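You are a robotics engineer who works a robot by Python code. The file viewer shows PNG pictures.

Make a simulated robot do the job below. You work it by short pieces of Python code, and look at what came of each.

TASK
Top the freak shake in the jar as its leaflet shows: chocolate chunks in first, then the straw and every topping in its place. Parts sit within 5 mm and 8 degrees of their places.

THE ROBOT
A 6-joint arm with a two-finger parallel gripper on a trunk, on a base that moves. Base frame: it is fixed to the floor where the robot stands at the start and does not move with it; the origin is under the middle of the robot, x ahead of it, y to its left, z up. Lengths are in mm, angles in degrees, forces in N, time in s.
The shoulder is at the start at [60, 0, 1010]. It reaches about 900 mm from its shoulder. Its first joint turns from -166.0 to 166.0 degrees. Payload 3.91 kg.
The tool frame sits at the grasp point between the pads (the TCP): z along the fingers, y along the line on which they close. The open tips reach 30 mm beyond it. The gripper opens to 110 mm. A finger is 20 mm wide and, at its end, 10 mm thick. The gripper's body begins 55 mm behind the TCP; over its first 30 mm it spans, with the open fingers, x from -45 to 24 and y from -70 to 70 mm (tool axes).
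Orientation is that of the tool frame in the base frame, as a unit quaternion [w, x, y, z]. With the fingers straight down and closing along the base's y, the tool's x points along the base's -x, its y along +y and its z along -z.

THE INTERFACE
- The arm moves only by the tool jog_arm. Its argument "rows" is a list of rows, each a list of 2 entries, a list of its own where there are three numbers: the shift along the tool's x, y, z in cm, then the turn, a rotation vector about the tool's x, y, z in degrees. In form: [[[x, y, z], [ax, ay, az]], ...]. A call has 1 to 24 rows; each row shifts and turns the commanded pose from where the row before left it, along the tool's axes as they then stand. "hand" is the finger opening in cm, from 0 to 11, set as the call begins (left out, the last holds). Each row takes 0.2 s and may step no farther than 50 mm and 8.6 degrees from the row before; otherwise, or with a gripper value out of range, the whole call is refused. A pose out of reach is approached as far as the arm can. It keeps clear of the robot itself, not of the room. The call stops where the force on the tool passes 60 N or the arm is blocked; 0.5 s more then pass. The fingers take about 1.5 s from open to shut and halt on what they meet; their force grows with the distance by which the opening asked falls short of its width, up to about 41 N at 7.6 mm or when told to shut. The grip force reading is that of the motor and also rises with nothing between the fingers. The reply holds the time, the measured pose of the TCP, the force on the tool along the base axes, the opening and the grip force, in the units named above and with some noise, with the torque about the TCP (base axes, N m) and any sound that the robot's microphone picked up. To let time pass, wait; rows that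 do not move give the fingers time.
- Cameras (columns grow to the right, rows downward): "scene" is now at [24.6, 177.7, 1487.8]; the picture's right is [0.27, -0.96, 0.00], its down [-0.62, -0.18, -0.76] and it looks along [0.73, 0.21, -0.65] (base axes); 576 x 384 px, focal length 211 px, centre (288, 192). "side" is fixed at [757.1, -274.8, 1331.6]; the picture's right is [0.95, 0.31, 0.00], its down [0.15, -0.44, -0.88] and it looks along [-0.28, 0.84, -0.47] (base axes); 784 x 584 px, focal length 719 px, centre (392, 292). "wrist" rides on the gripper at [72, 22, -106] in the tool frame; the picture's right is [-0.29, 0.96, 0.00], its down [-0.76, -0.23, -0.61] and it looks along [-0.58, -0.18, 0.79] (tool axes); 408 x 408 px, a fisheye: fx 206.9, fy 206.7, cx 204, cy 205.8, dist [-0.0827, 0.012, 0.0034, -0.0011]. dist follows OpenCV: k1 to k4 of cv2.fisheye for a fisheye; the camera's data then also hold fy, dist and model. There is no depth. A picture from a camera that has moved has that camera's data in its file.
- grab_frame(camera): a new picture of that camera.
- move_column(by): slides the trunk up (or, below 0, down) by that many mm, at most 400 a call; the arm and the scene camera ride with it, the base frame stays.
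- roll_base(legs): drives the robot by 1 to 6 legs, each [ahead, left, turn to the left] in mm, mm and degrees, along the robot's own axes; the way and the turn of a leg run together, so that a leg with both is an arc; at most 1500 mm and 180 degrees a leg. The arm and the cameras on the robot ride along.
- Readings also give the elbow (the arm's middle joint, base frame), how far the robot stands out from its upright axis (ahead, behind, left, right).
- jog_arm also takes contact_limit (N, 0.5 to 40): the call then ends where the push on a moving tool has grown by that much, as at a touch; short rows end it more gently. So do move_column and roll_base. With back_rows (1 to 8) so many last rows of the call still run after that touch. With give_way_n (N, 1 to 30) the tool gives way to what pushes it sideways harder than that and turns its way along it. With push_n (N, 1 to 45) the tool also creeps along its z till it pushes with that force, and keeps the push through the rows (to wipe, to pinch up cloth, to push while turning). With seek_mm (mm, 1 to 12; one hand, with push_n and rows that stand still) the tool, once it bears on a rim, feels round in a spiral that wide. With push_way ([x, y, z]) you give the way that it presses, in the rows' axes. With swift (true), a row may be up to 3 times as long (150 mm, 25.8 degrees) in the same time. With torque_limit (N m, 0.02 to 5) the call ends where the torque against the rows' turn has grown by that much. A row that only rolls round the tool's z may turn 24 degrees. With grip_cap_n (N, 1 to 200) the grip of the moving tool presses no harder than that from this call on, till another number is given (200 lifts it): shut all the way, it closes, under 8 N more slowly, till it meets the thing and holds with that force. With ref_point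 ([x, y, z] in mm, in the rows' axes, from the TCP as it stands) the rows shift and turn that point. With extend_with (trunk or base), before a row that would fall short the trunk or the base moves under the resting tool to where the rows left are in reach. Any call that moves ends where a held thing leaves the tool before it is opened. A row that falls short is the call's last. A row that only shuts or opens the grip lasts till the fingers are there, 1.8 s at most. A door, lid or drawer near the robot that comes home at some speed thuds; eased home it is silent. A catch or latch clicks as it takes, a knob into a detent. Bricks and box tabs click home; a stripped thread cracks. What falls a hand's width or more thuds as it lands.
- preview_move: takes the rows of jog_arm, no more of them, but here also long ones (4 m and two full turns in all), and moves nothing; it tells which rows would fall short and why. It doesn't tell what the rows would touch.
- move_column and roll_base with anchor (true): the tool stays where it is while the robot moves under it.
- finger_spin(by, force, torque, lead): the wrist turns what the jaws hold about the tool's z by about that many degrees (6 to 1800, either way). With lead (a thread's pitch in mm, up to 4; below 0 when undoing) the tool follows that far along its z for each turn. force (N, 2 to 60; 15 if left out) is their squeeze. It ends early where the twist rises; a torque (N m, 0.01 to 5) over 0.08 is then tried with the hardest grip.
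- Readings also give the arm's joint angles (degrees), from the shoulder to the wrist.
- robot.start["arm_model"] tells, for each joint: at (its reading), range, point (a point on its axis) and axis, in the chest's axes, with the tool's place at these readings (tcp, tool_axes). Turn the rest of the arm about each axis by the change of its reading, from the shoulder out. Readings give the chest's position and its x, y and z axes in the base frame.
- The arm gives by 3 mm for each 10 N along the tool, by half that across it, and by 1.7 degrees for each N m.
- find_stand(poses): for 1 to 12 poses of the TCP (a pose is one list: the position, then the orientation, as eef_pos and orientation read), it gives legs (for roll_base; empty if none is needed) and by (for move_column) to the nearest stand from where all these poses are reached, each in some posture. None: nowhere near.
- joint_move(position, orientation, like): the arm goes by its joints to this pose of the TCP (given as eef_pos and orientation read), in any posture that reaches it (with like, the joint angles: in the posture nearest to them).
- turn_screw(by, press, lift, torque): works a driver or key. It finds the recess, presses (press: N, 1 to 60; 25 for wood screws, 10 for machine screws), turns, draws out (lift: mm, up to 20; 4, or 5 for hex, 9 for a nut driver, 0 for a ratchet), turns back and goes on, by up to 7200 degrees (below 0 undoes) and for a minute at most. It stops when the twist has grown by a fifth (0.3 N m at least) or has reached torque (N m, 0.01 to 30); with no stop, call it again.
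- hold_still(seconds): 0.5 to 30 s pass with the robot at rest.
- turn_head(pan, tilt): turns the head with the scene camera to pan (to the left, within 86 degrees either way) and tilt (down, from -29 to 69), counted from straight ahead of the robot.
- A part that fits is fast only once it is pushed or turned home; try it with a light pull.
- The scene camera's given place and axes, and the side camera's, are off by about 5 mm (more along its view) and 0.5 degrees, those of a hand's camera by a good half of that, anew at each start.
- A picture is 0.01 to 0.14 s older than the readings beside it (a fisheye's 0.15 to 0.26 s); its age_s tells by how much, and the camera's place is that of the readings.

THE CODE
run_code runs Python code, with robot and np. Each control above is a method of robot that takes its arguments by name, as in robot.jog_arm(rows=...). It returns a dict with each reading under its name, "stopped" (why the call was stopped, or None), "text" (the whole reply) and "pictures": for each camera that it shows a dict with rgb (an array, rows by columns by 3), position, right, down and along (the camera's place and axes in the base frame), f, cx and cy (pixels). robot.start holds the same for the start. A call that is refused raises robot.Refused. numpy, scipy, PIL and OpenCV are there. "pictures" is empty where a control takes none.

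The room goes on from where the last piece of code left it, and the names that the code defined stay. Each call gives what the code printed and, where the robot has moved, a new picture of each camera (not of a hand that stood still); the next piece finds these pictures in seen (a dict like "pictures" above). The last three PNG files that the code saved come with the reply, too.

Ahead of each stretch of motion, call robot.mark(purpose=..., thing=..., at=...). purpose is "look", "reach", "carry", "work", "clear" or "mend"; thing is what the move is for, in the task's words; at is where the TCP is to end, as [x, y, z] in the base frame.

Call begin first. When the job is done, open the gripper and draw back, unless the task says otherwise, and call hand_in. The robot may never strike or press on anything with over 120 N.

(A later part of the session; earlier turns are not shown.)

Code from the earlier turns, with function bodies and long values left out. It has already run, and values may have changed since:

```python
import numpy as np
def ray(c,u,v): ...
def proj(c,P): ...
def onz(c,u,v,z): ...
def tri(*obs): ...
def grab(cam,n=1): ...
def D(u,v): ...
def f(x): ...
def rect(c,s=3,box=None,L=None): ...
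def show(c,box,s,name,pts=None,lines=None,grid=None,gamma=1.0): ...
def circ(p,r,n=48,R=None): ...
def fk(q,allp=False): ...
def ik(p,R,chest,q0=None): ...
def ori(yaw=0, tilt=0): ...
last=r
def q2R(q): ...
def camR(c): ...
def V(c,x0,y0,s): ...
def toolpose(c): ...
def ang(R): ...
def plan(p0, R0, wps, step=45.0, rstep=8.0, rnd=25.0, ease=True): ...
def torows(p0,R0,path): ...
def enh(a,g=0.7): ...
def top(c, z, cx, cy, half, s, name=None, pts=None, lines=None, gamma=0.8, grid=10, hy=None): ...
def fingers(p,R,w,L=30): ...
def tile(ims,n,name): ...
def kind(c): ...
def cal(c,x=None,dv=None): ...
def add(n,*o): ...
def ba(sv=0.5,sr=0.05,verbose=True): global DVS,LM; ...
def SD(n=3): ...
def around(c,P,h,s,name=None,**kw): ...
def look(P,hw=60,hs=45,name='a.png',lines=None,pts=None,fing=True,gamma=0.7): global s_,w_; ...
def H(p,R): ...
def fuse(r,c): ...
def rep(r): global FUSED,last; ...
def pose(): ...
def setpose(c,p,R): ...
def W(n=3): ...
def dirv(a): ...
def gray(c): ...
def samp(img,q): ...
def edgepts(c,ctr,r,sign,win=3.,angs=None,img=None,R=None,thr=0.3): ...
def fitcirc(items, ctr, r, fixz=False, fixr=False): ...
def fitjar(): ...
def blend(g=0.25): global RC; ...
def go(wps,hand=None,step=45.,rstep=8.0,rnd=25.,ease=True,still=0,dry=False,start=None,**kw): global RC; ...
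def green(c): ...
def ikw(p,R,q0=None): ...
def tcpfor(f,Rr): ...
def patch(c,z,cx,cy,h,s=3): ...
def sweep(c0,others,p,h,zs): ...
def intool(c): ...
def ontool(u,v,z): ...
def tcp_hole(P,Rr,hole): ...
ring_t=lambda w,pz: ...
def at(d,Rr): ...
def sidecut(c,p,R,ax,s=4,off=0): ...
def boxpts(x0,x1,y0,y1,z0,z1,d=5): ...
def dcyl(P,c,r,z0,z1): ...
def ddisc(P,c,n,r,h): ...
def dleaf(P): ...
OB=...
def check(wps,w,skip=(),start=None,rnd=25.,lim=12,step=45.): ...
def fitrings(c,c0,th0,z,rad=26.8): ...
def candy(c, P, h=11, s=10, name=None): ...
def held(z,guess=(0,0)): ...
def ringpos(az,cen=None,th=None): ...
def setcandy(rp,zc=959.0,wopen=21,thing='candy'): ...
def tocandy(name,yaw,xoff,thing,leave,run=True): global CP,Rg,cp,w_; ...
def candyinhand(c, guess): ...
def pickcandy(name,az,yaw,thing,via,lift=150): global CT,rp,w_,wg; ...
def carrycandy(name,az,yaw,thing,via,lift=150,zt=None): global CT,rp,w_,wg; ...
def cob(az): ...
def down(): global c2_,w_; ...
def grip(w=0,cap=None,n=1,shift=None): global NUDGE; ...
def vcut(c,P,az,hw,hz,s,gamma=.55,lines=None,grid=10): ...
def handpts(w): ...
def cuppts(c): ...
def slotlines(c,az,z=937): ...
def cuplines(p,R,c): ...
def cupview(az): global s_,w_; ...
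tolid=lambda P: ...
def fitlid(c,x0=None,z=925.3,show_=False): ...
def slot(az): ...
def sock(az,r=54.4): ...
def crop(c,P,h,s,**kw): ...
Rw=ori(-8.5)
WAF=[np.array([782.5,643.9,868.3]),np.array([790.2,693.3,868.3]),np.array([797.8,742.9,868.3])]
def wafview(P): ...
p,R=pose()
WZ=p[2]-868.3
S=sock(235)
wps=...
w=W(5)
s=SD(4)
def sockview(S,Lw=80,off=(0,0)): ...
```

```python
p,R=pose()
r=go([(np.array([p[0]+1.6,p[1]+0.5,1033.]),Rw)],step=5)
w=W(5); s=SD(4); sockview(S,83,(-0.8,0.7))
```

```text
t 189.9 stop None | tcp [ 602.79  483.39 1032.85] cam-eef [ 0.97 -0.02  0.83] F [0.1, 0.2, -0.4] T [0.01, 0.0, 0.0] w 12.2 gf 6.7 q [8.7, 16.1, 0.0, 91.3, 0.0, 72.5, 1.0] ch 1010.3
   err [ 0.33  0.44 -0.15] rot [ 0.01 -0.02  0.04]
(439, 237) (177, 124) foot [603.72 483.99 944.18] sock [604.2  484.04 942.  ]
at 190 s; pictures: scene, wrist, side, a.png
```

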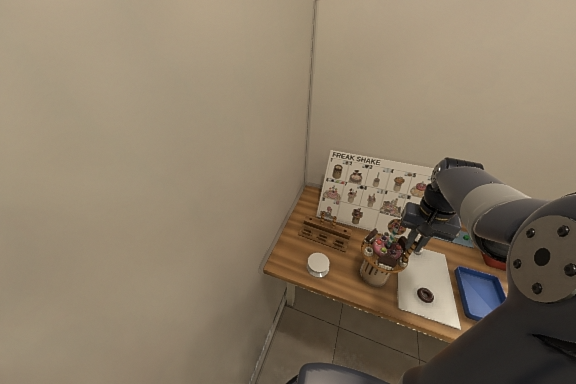

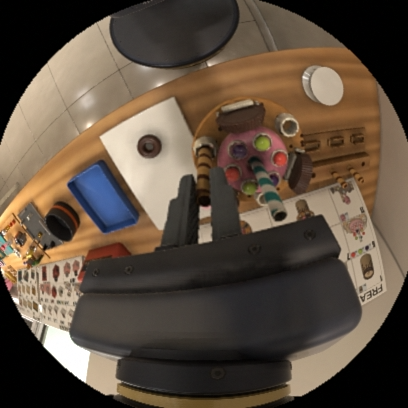

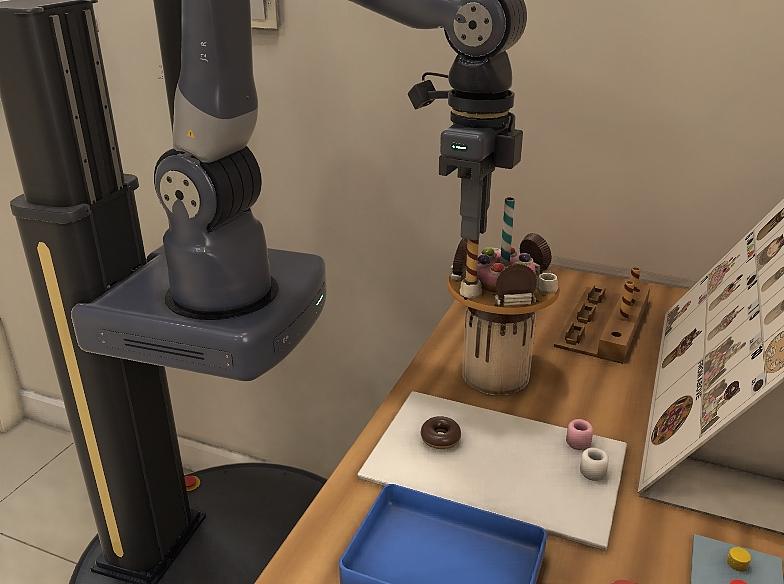

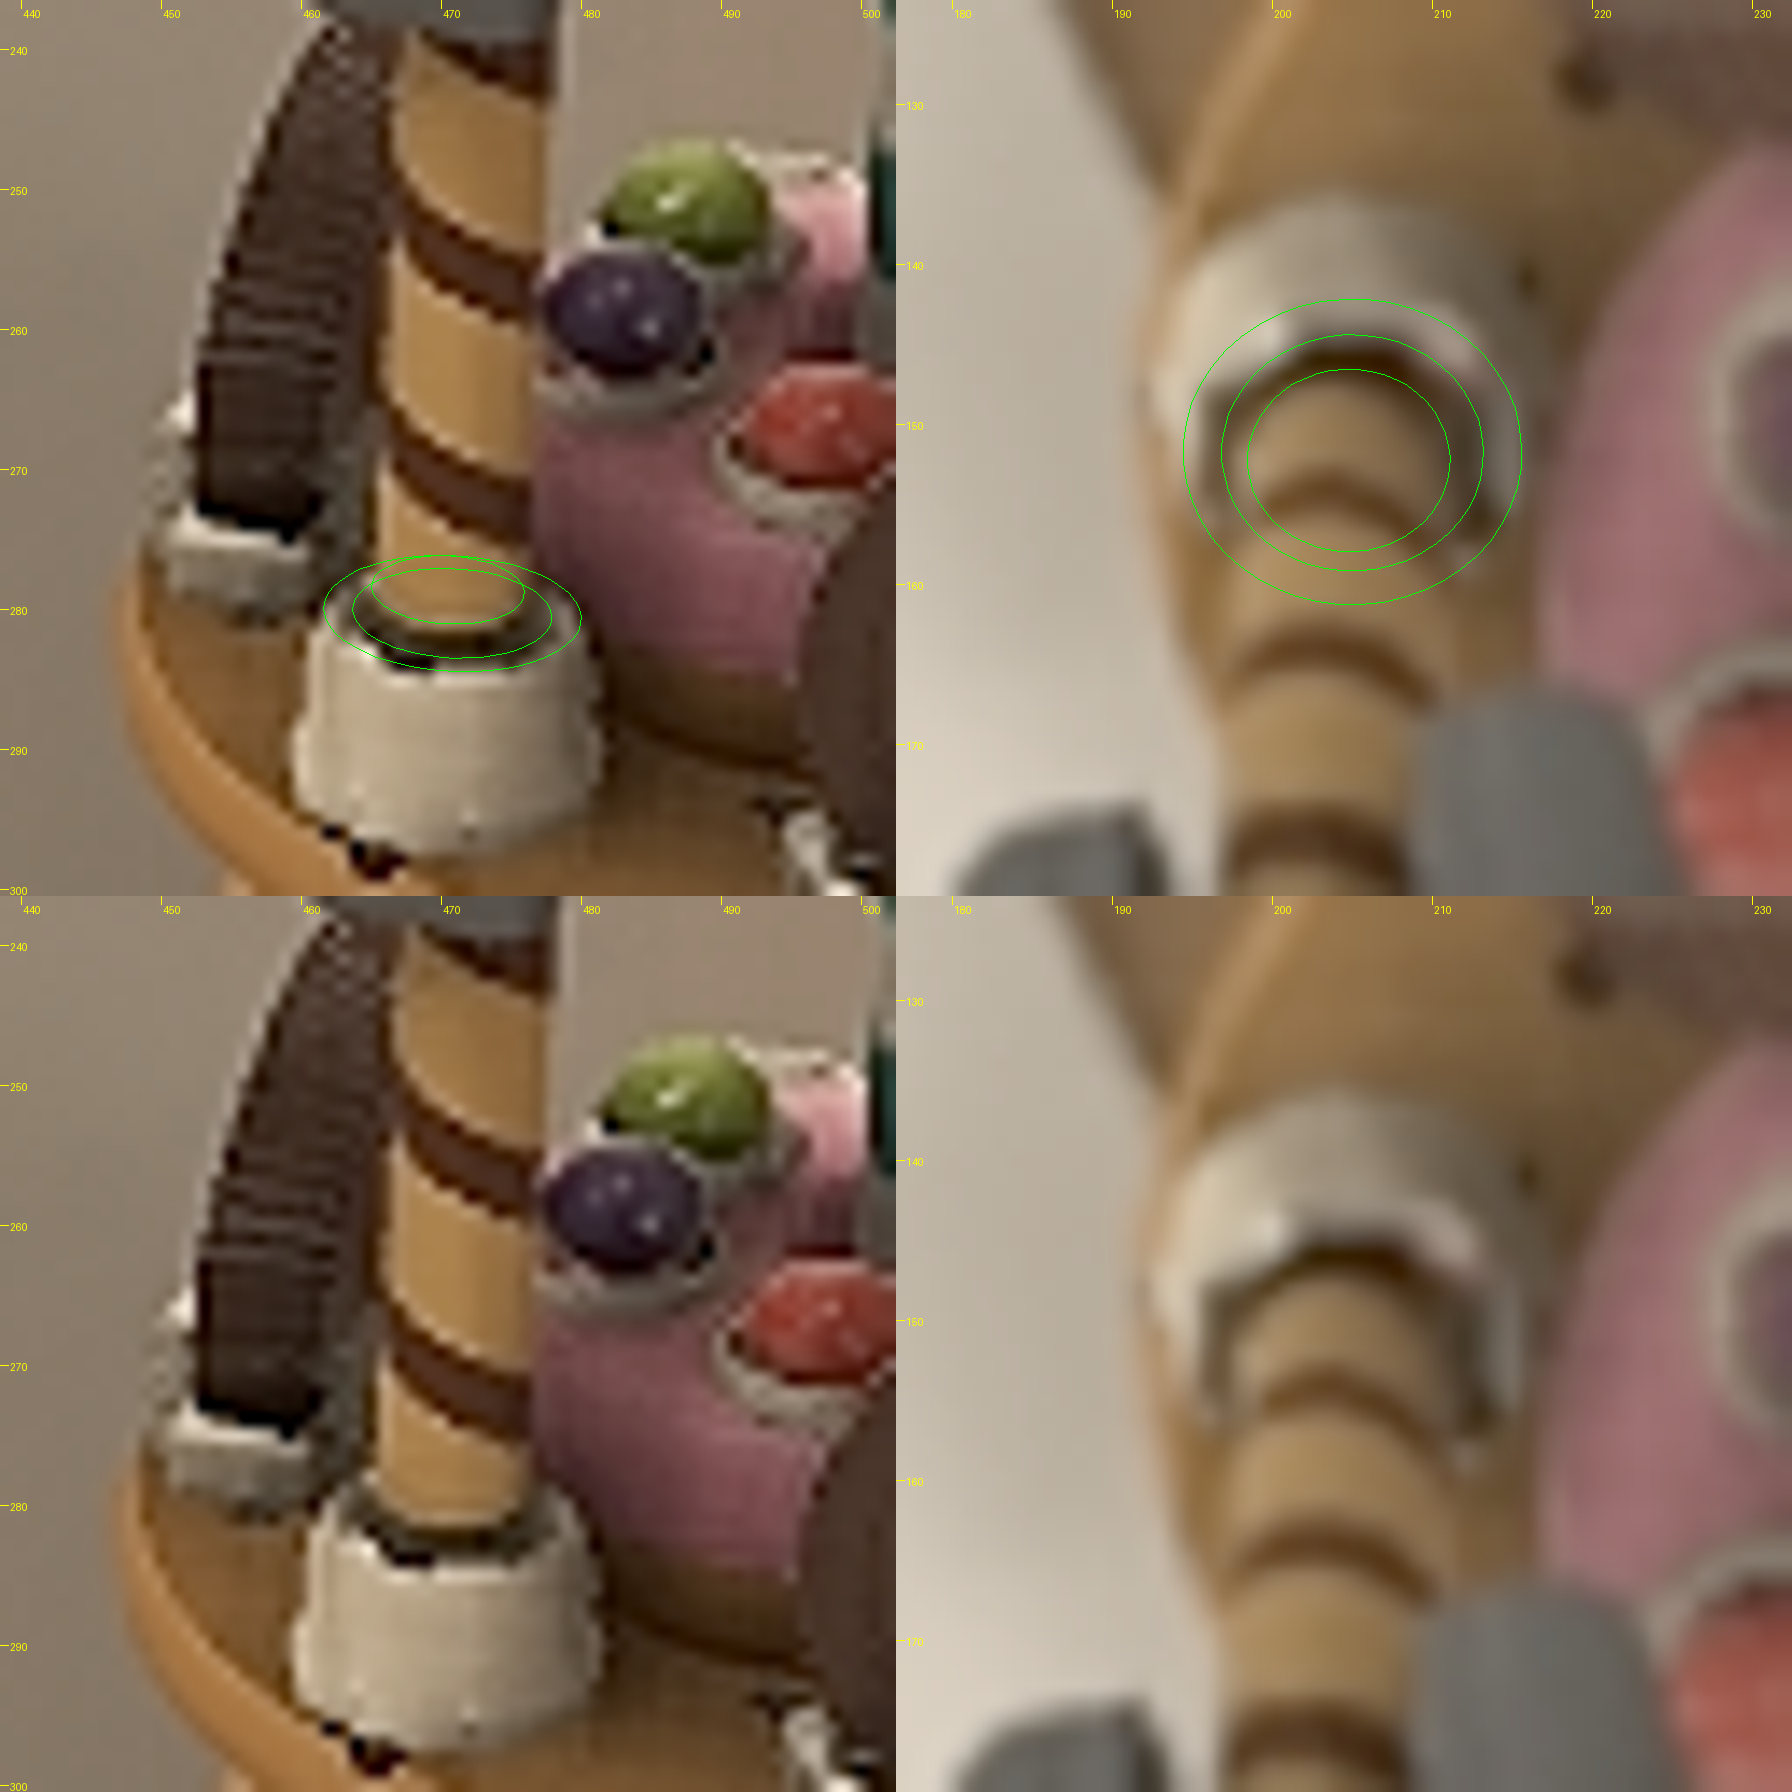

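```python
p,R=pose()
r=go([(np.array([p[0]-0.1,p[1]-0.1,1015.]),Rw)],step=2.3,rnd=0,ease=False,contact_limit=2.0)
w=W(4); s=SD(3); sockview(S,83,(-0.8,0.7))
```

```text
t 191.9 stop None | tcp [ 602.29  483.34 1015.09] cam-eef [-0.38  0.48  0.97] F [0.2, -0.7, 0.2] T [0.0, -0.06, -0.02] w 12.1 gf 6.8 q [8.6, 17.2, 0.0, 93.3, 0.0, 69.5, 1.0] ch 1010.3
   err [-0.4   0.05  0.09] rot [0.01 0.01 0.  ]
(439, 237) (177, 131) foot [603.17 483.93 926.42] sock [604.2  484.04 942.  ]
at 192 s; pictures: scene, wrist, side, a.png
```

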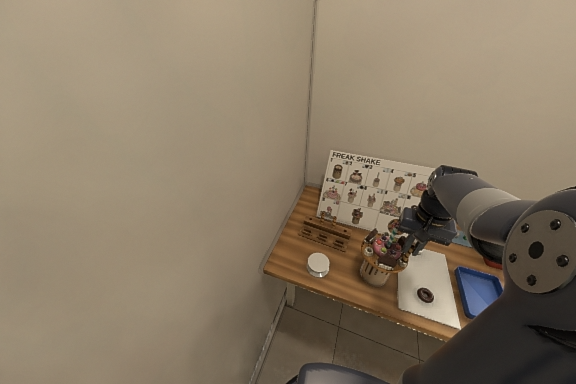

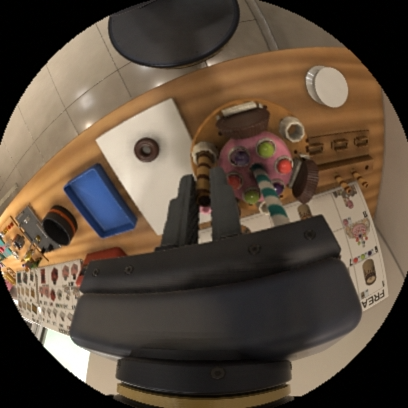

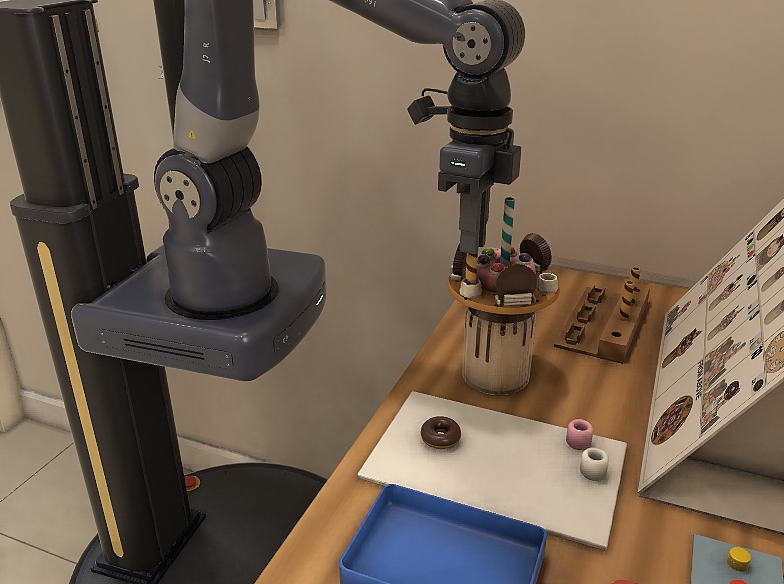

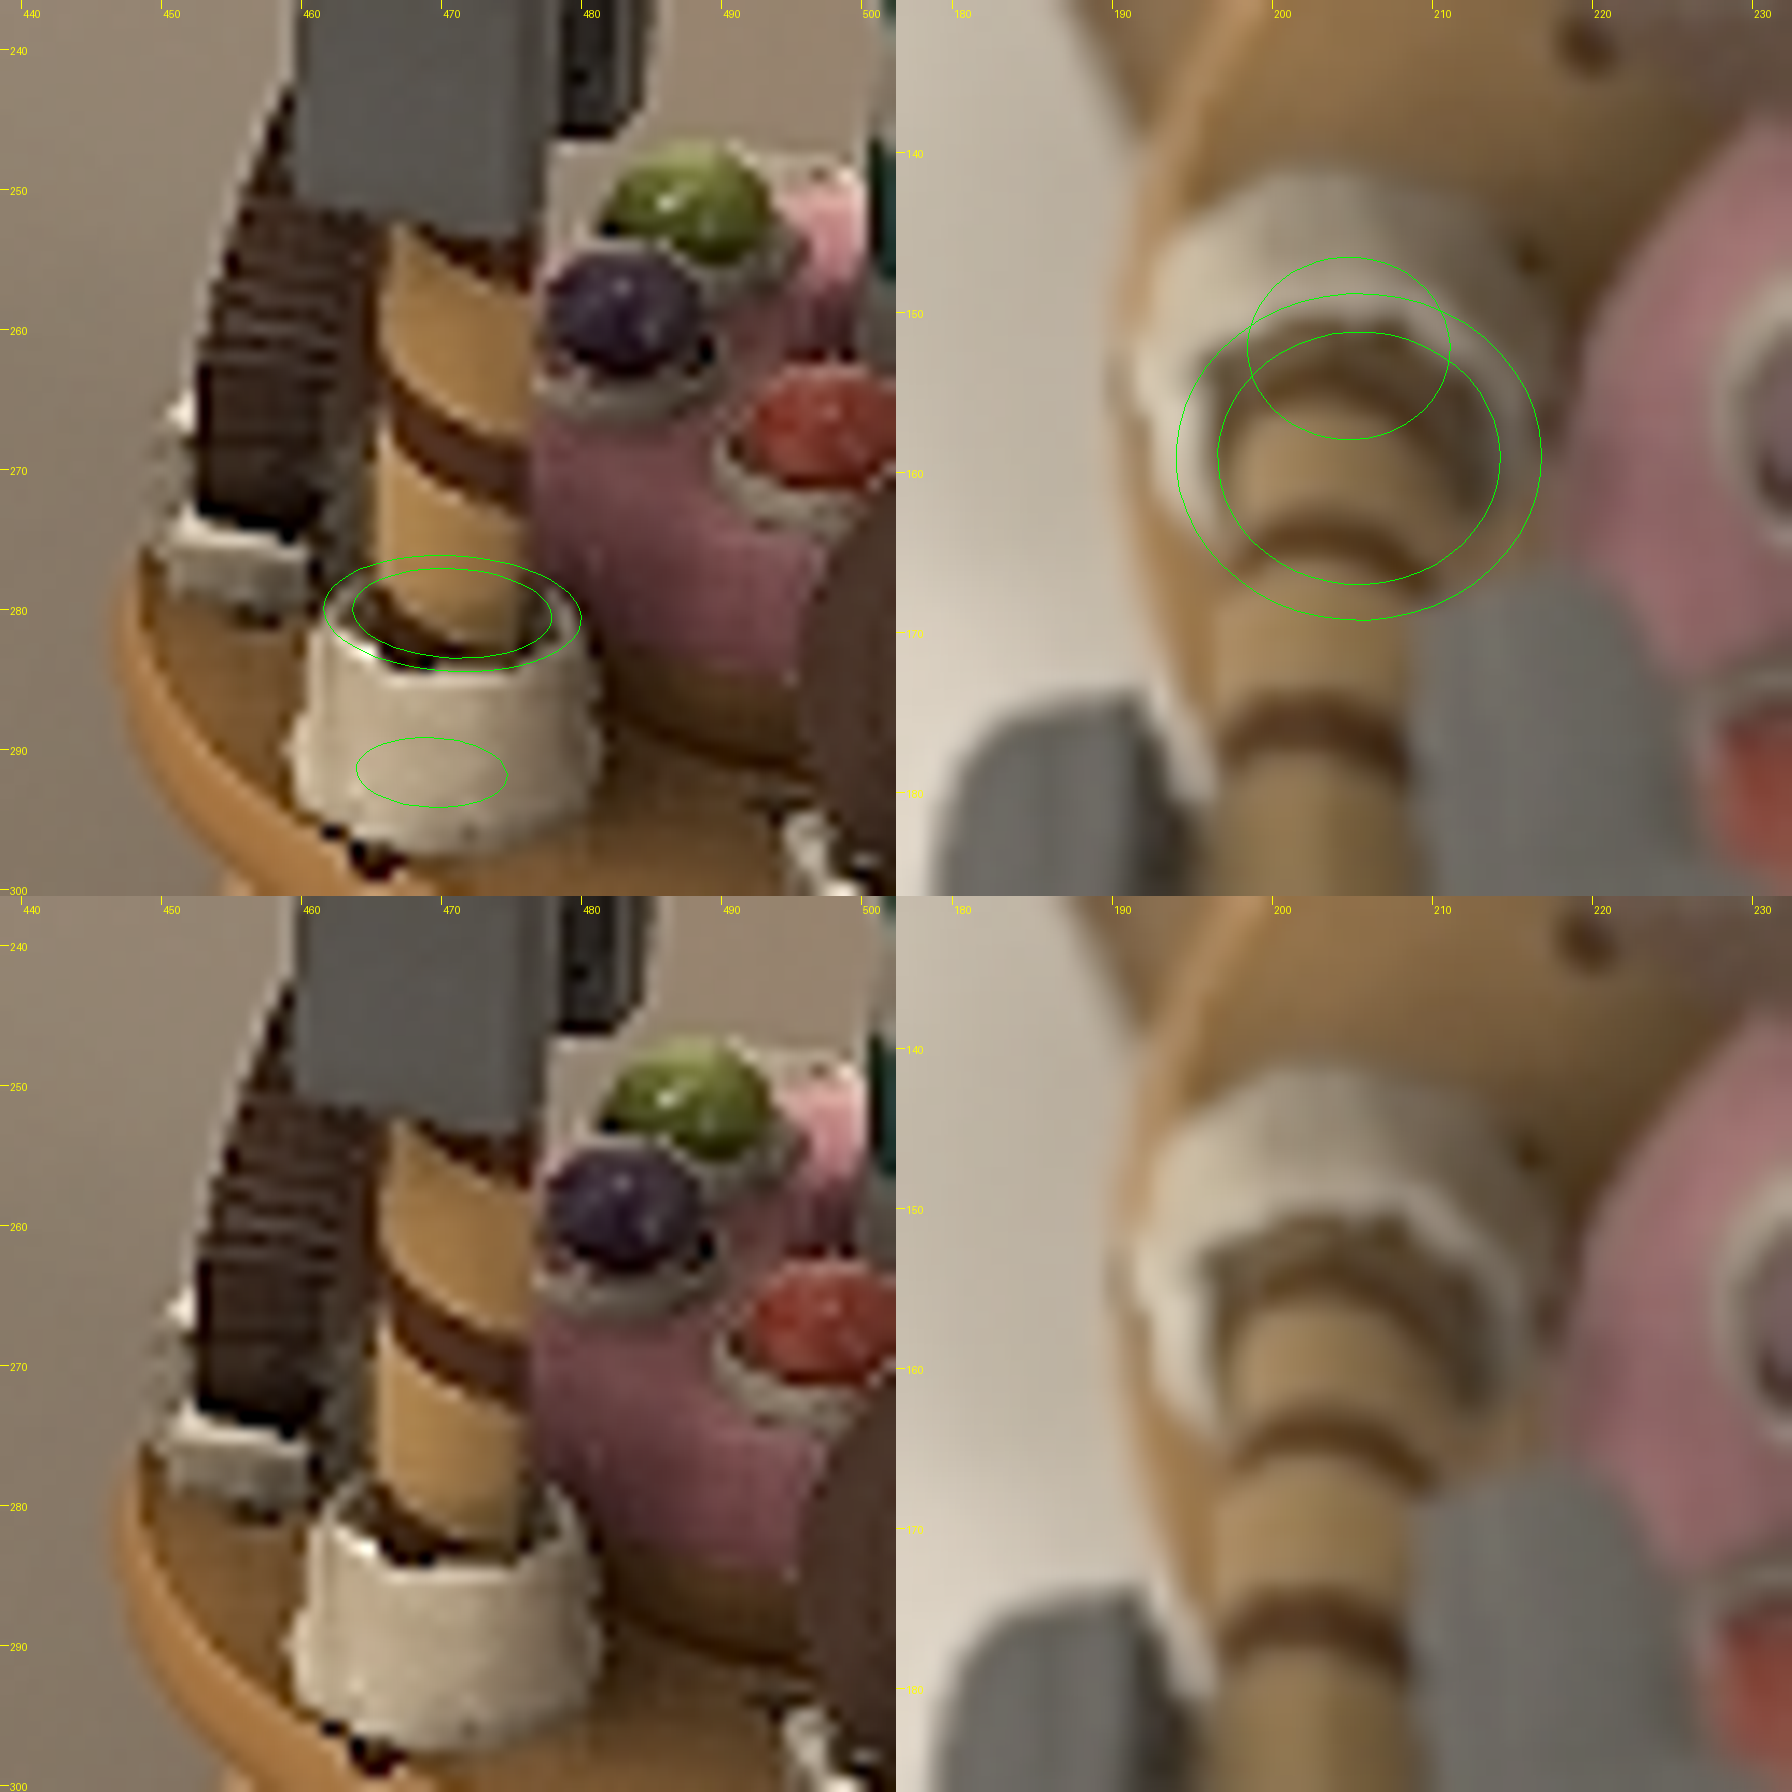

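```python
p,R=pose()
robot.mark(purpose="clear",thing="first wafer roll",at=[p[0],p[1],1075])
r=grip(27); HELD=None
def mkw(c): return lambda P: dcyl(P,np.array(c[:2]),8,925,1009)
OB['w235']=mkw(S)
w=W(3); s=SD(3); sockview(S,83,(-0.8,0.7))
T=WAF[1]
wps=[(np.array([p[0],p[1],1078.]),Rw),(np.array([720,600,1078.]),Rw),(np.array([T[0]-3,T[1]-4,945.]),Rw),(np.array([T[0]-1.5,T[1]-2,906.]),Rw)]
c=check(wps,27,skip=('waf1',),rnd=22,lim=20)
```

```text
t 192.5 stop None | tcp [ 603.5   483.68 1016.41] cam-eef [-1.01  1.28  0.69] F [-0.1, 0.3, 0.1] T [-0.01, 0.0, 0.01] w 27.2 gf 0.1 q [8.5, 17.2, 0.0, 93.1, 0.0, 69.6, 1.1] ch 1010.3
['mean force: [0.14, -0.03, 0.24]']
(439, 237) (177, 130) foot [604.33 484.2  927.74] sock [604.2  484.04 942.  ]
clearance {('fing', 'straw'): (13.7, 0.2), ('fing', 'w235'): (4.9, 0.05)} rows 11
at 193 s; pictures: scene, wrist, side, a.png
```

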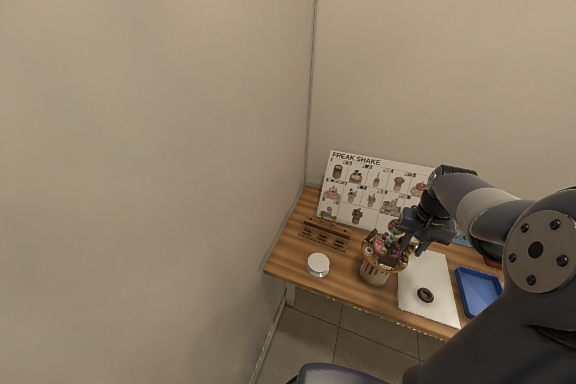

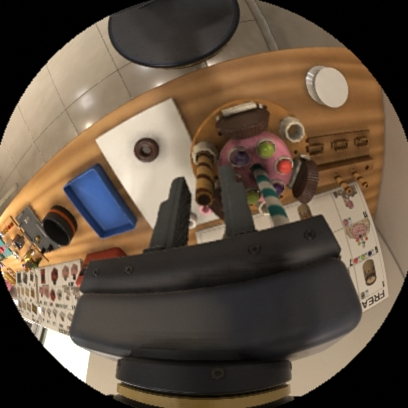

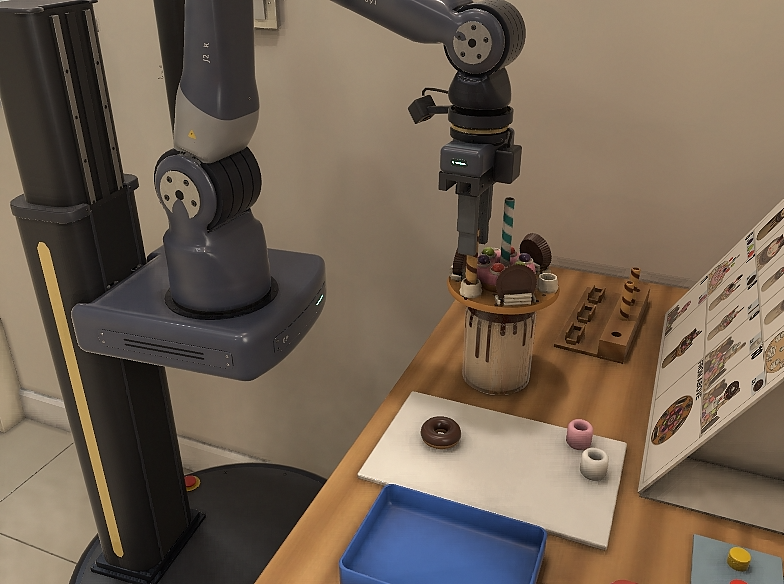

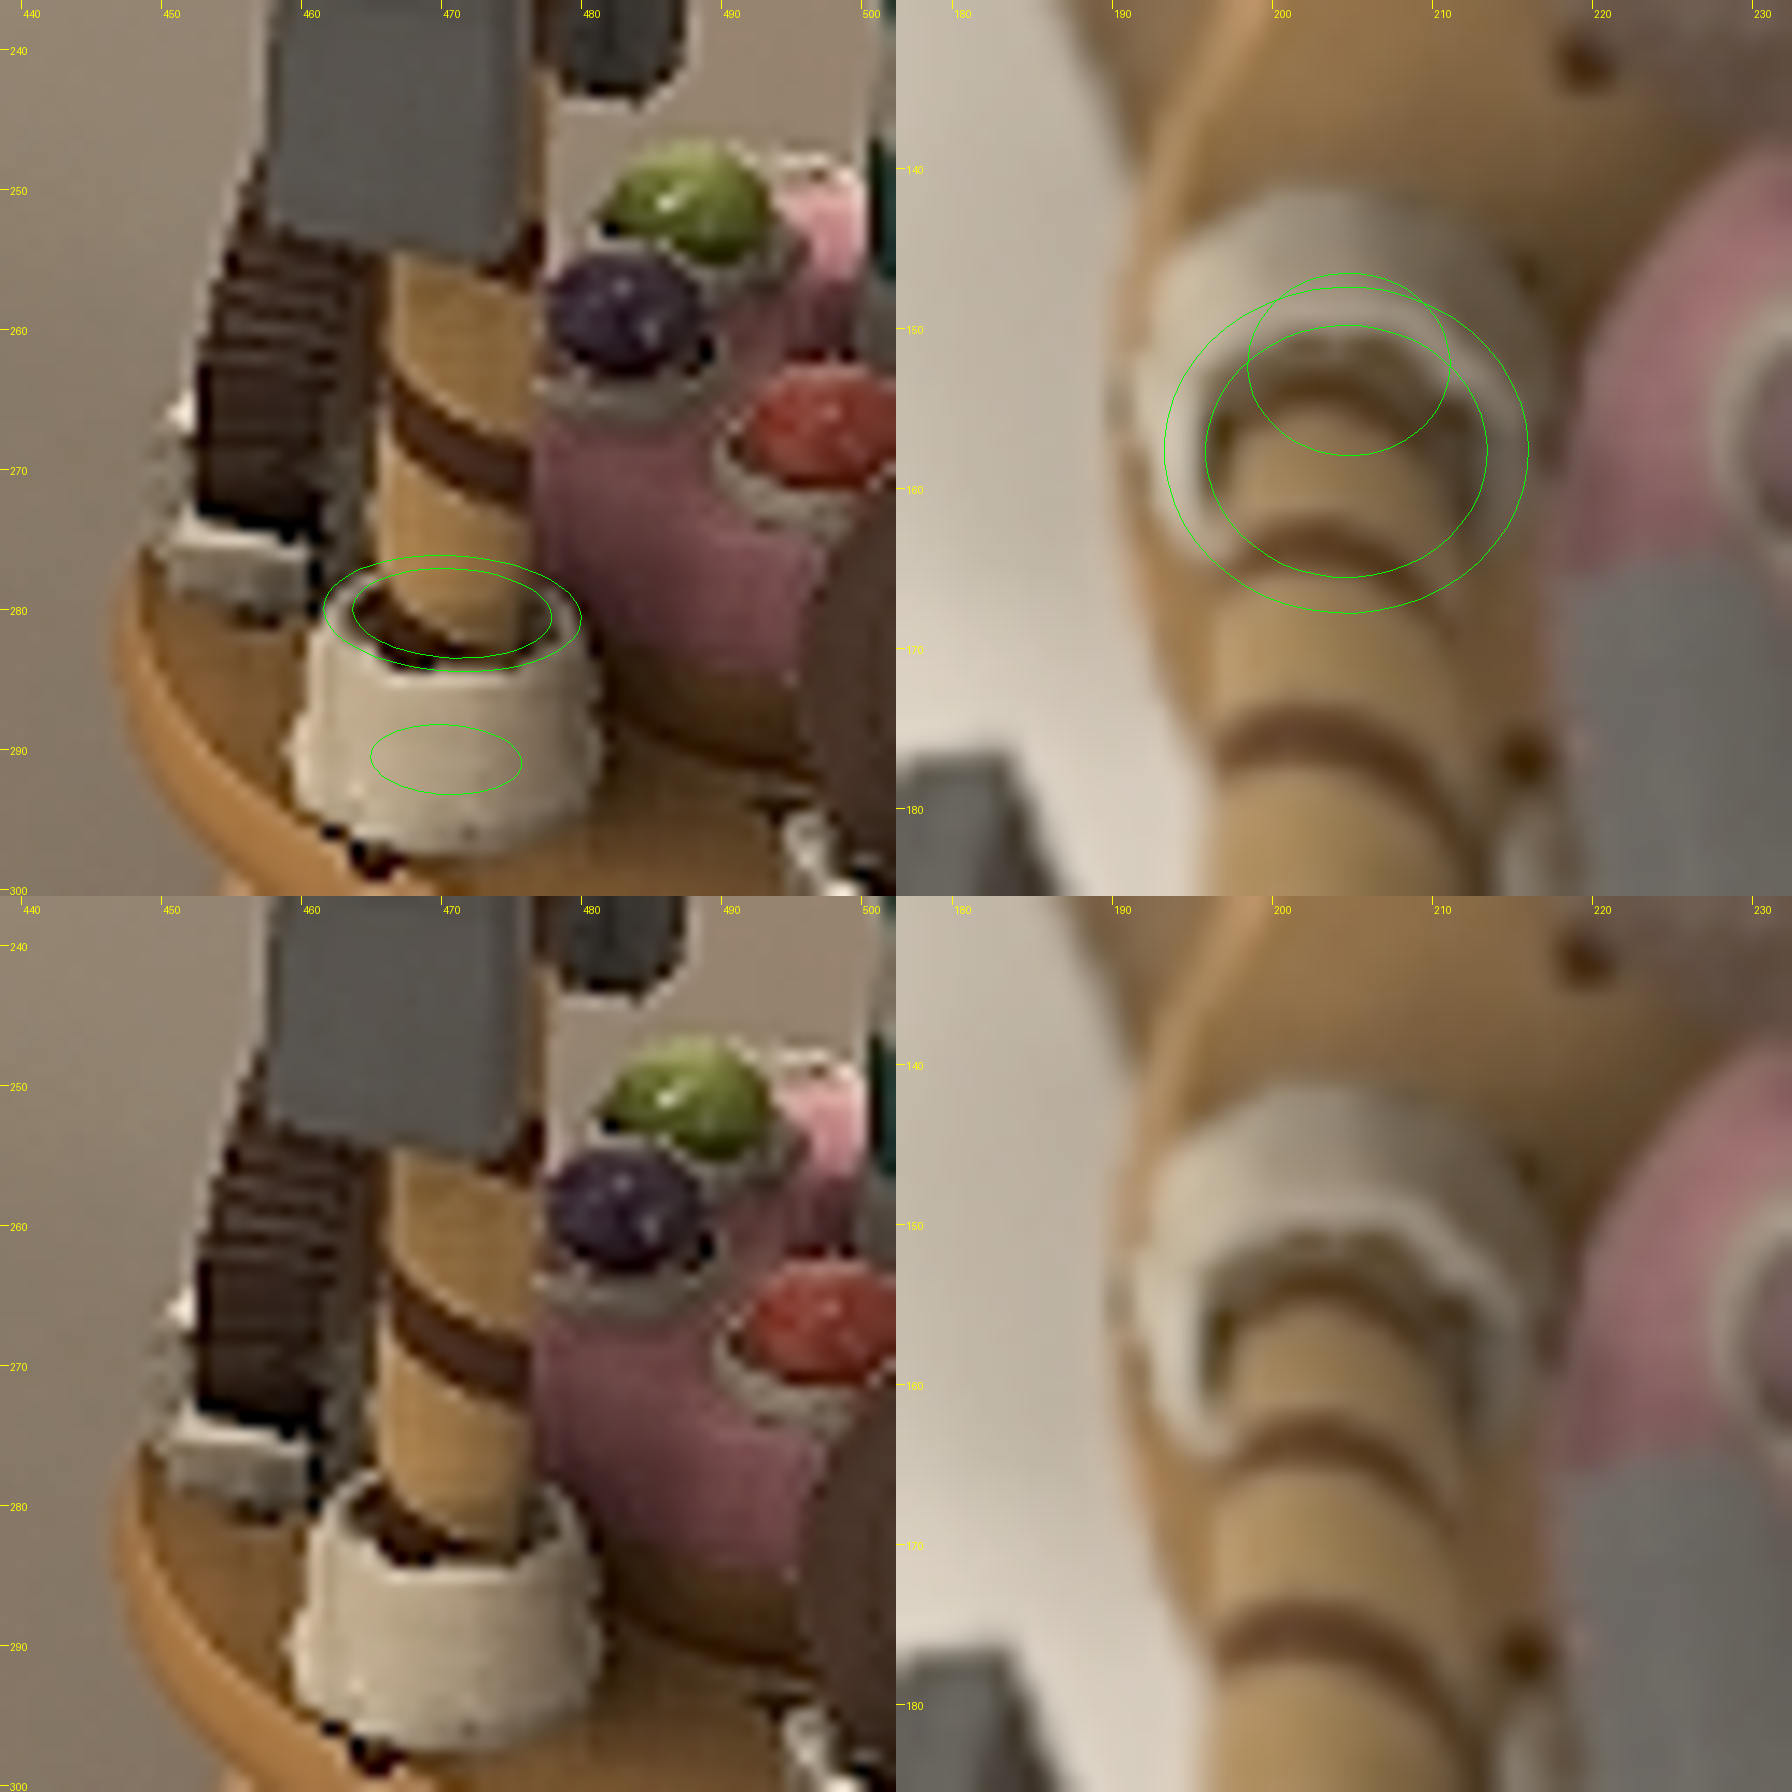

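```python
robot.mark(purpose="reach",thing="second wafer roll",at=[T[0],T[1],873.5])
r=go(wps,rnd=22)
w=W(4); s=SD(3)
ims=[top(w,868.3,P[0],P[1],16,18,lines=[circ(P,6.5),circ(P,4.3)],grid=2,gamma=0.6) for P in WAF[1:]]
ims.append(around(s,np.array([635.5,528,975.]),72,4))
tile(ims,3,'a.png')
```

```text
t 195.3 stop None | tcp [789.21 692.51 905.58] cam-eef [ 0.36 -0.64 -0.74] F [0.4, 1.4, -0.1] T [-0.04, 0.01, 0.01] w 27.2 gf 0.1 q [-14.4, 54.4, 0.0, 54.2, 0.0, 71.4, 24.1] ch 1010.3
   err [ 0.51  1.21 -0.42] rot [-0.11  0.01  0.01]
at 195 s; pictures: scene, wrist, side, a.png
```

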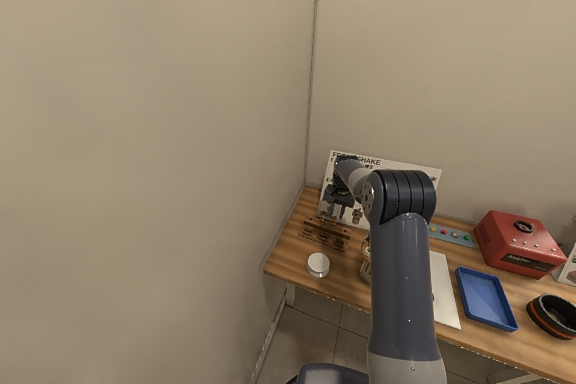

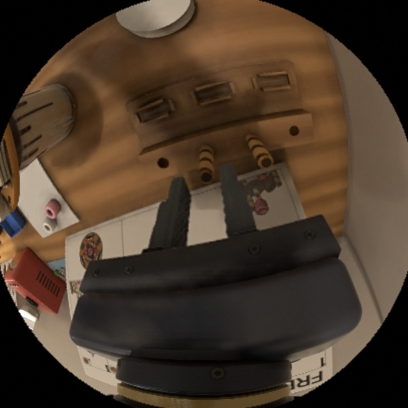

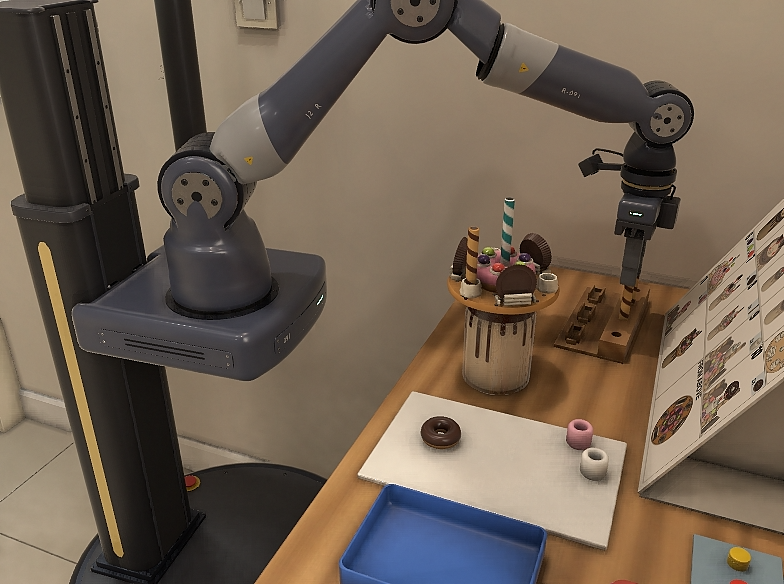

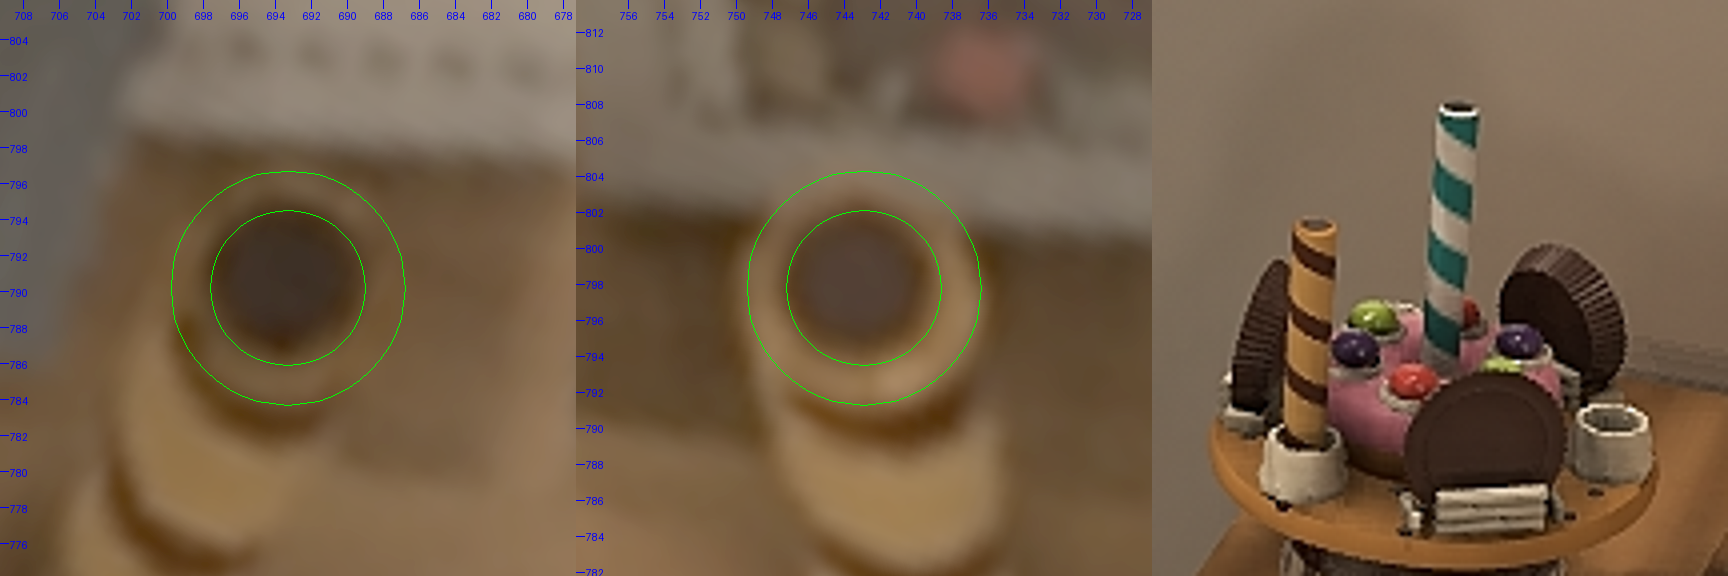

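```python
p,R=pose()
r=go([(np.array([p[0]+1.6,p[1]+0.9,895.]),Rw),(np.array([p[0]+1.6,p[1]+0.9,873.]),Rw)],rnd=5)
w=W(3)
q=onz(w,*proj(w,WAF[1]),868.3)
p,R=pose(); rel=R.T@(WAF[1]+[0.4,0.1,0]-p); print(rel)
if abs(rel[1])<1.8 and abs(rel[0])<3:
    r=grip(0,cap=9)
w=W(4); s=SD(3); wafview(WAF[1])
```

```text
t 196.4 stop None | tcp [791.01 691.7  872.29] cam-eef [0.04 1.01 1.96] F [0.9, 0.4, 0.4] T [0.01, 0.01, -0.03] w 27.2 gf 0.0 q [-14.4, 57.2, 0.0, 54.9, 0.0, 67.9, 24.0] ch 1010.3
   err [ 0.2  -1.7  -0.71] rot [-0.14  0.02  0.03]
Traceback (most recent call last):
  File "code94", line 4, in <module>
    q=onz(w,*proj(w,WAF[1]),868.3)
TypeError: onz() missing 1 required positional argument: 'z'
at 196 s; pictures: scene, wrist, side
```

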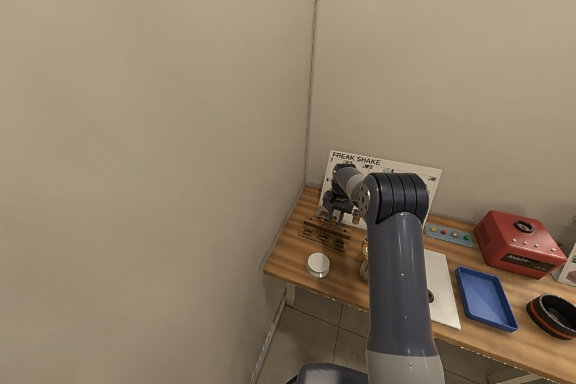

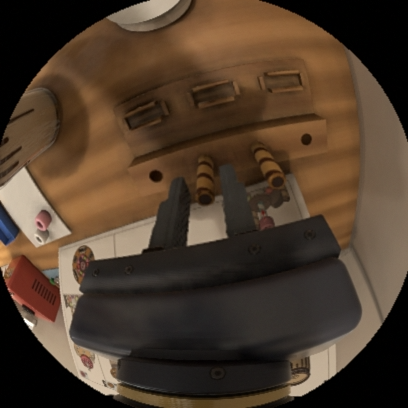

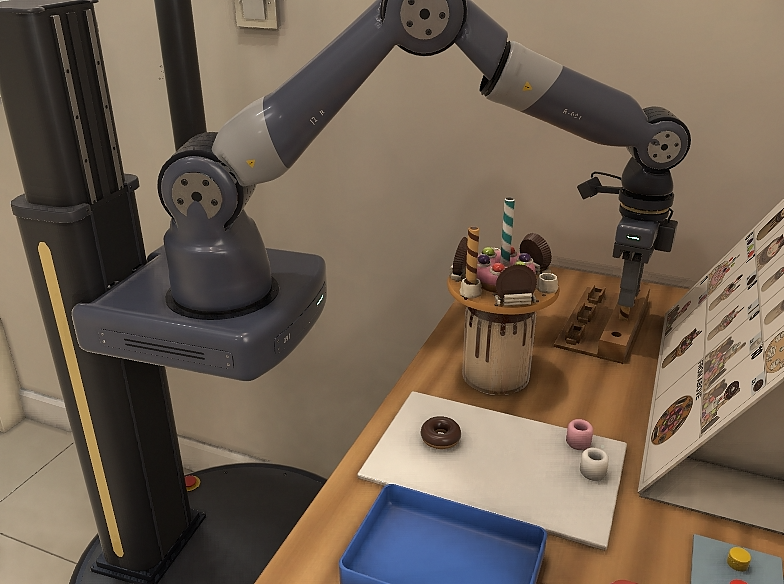

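```python
r=grip(0,cap=9)
w=W(4); s=SD(3); wafview(WAF[1])
p,R=pose(); print(w['position']-R@np.array([72,22,-106]))
S=sock(115)
WZ=p[2]-868.3
HELD=np.array([[6.5*np.cos(a),6.5*np.sin(a),z] for z in np.linspace(WZ,WZ+83,10) for a in np.arange(8)*np.pi/4])
wps=[(p+[0,0,55],Rw),(np.array([700,660,1055.]),Rw),(np.array([S[0]+2,S[1]+1,1066.]),Rw),(np.array([S[0]+2,S[1]+1,1038.]),Rw)]
c=check(wps,13,skip=('waf1',),rnd=18,lim=25)
```

```text
t 197.7 stop None | tcp [790.82 693.07 871.89] cam-eef [ 0.08 -1.43  0.97] F [-0.5, 0.1, 0.6] T [0.0, 0.04, -0.01] w 12.3 gf 10.9 q [-14.5, 57.2, 0.0, 55.0, -0.1, 67.8, 24.2] ch 1010.3
['mean force: [-0.04, 0.23, -0.19]']
(588, 254) (164, 151) rel [0.65 0.15 3.59]
[785.01 695.57 874.57]
clearance {('fing', 'tray'): (2.3, 0.0), ('fing', 'waf2'): (21.8, 0.0), ('fing', 's55'): (19.2, 0.77), ('fing', 'donut'): (10.0, 0.98), ('fing', 'c85'): (20.4, 0.95), ('fing', 'lid'): (9.4, 0.98), ('fing', 'c145'): (22.9, 0.95), ('fing', 'k115'): (9.4, 0.98), ('fing', 'straw'): (22.8, 0.98)} rows 10
at 198 s; pictures: scene, wrist, side, a.png
```

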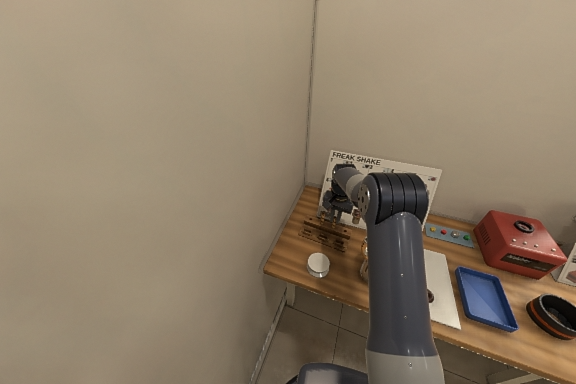

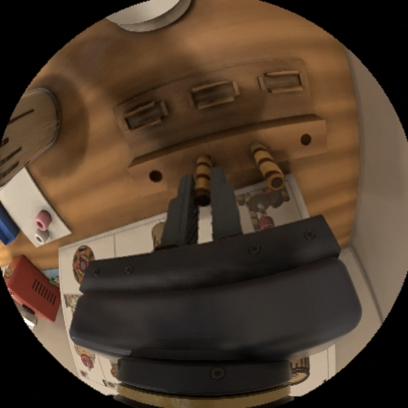

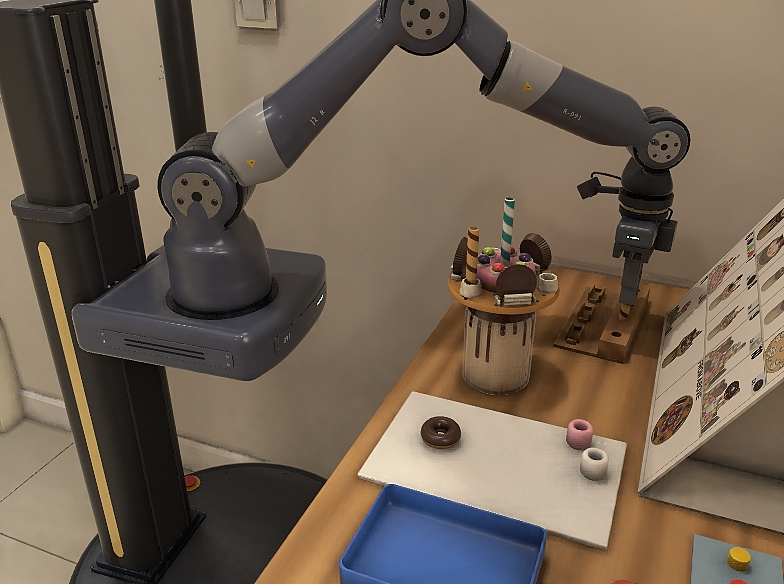

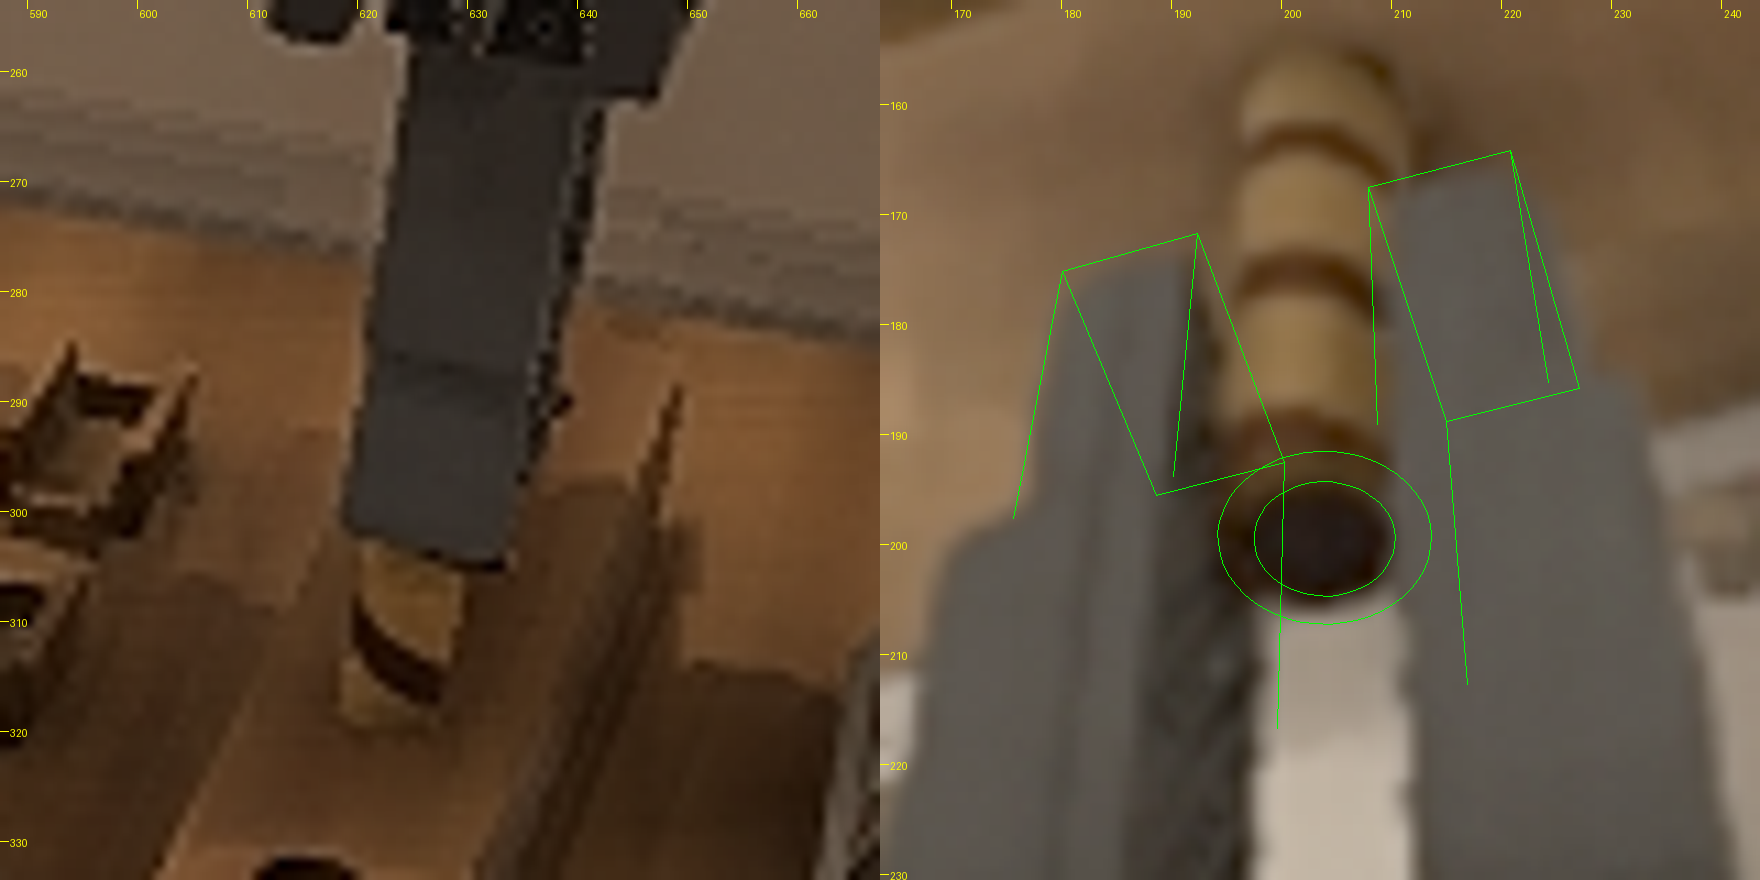

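```python
WZ=4.7
robot.mark(purpose="carry",thing="second wafer roll",at=[S[0],S[1],1014.5])
wps=[(p+[0,0,55],Rw),(np.array([700,660,1055.]),Rw),(np.array([S[0]+1.5,S[1]+0.5,1066.]),Rw),(np.array([S[0]+1.5,S[1]+0.5,1037.]),Rw)]
r=go(wps,rnd=18)
del OB['waf1']
w=W(5); s=SD(4); sockview(S,83,(-0.5,0.3))
```

```text
t 200.1 stop None | tcp [ 613.55  577.09 1037.33] cam-eef [-0.49  0.29  2.78] F [-0.4, 0.3, -0.4] T [0.01, -0.01, 0.03] w 12.3 gf 11.1 q [-5.2, 17.1, 0.0, 89.3, -0.1, 73.6, 14.9] ch 1010.3
   err [-0.36 -1.32  0.33] rot [-0.15 -0.09  0.09]
(462, 208) (176, 120) foot [614.22 577.08 949.63] sock [612.41 577.9  942.  ]
at 200 s; pictures: scene, wrist, side, a.png
```

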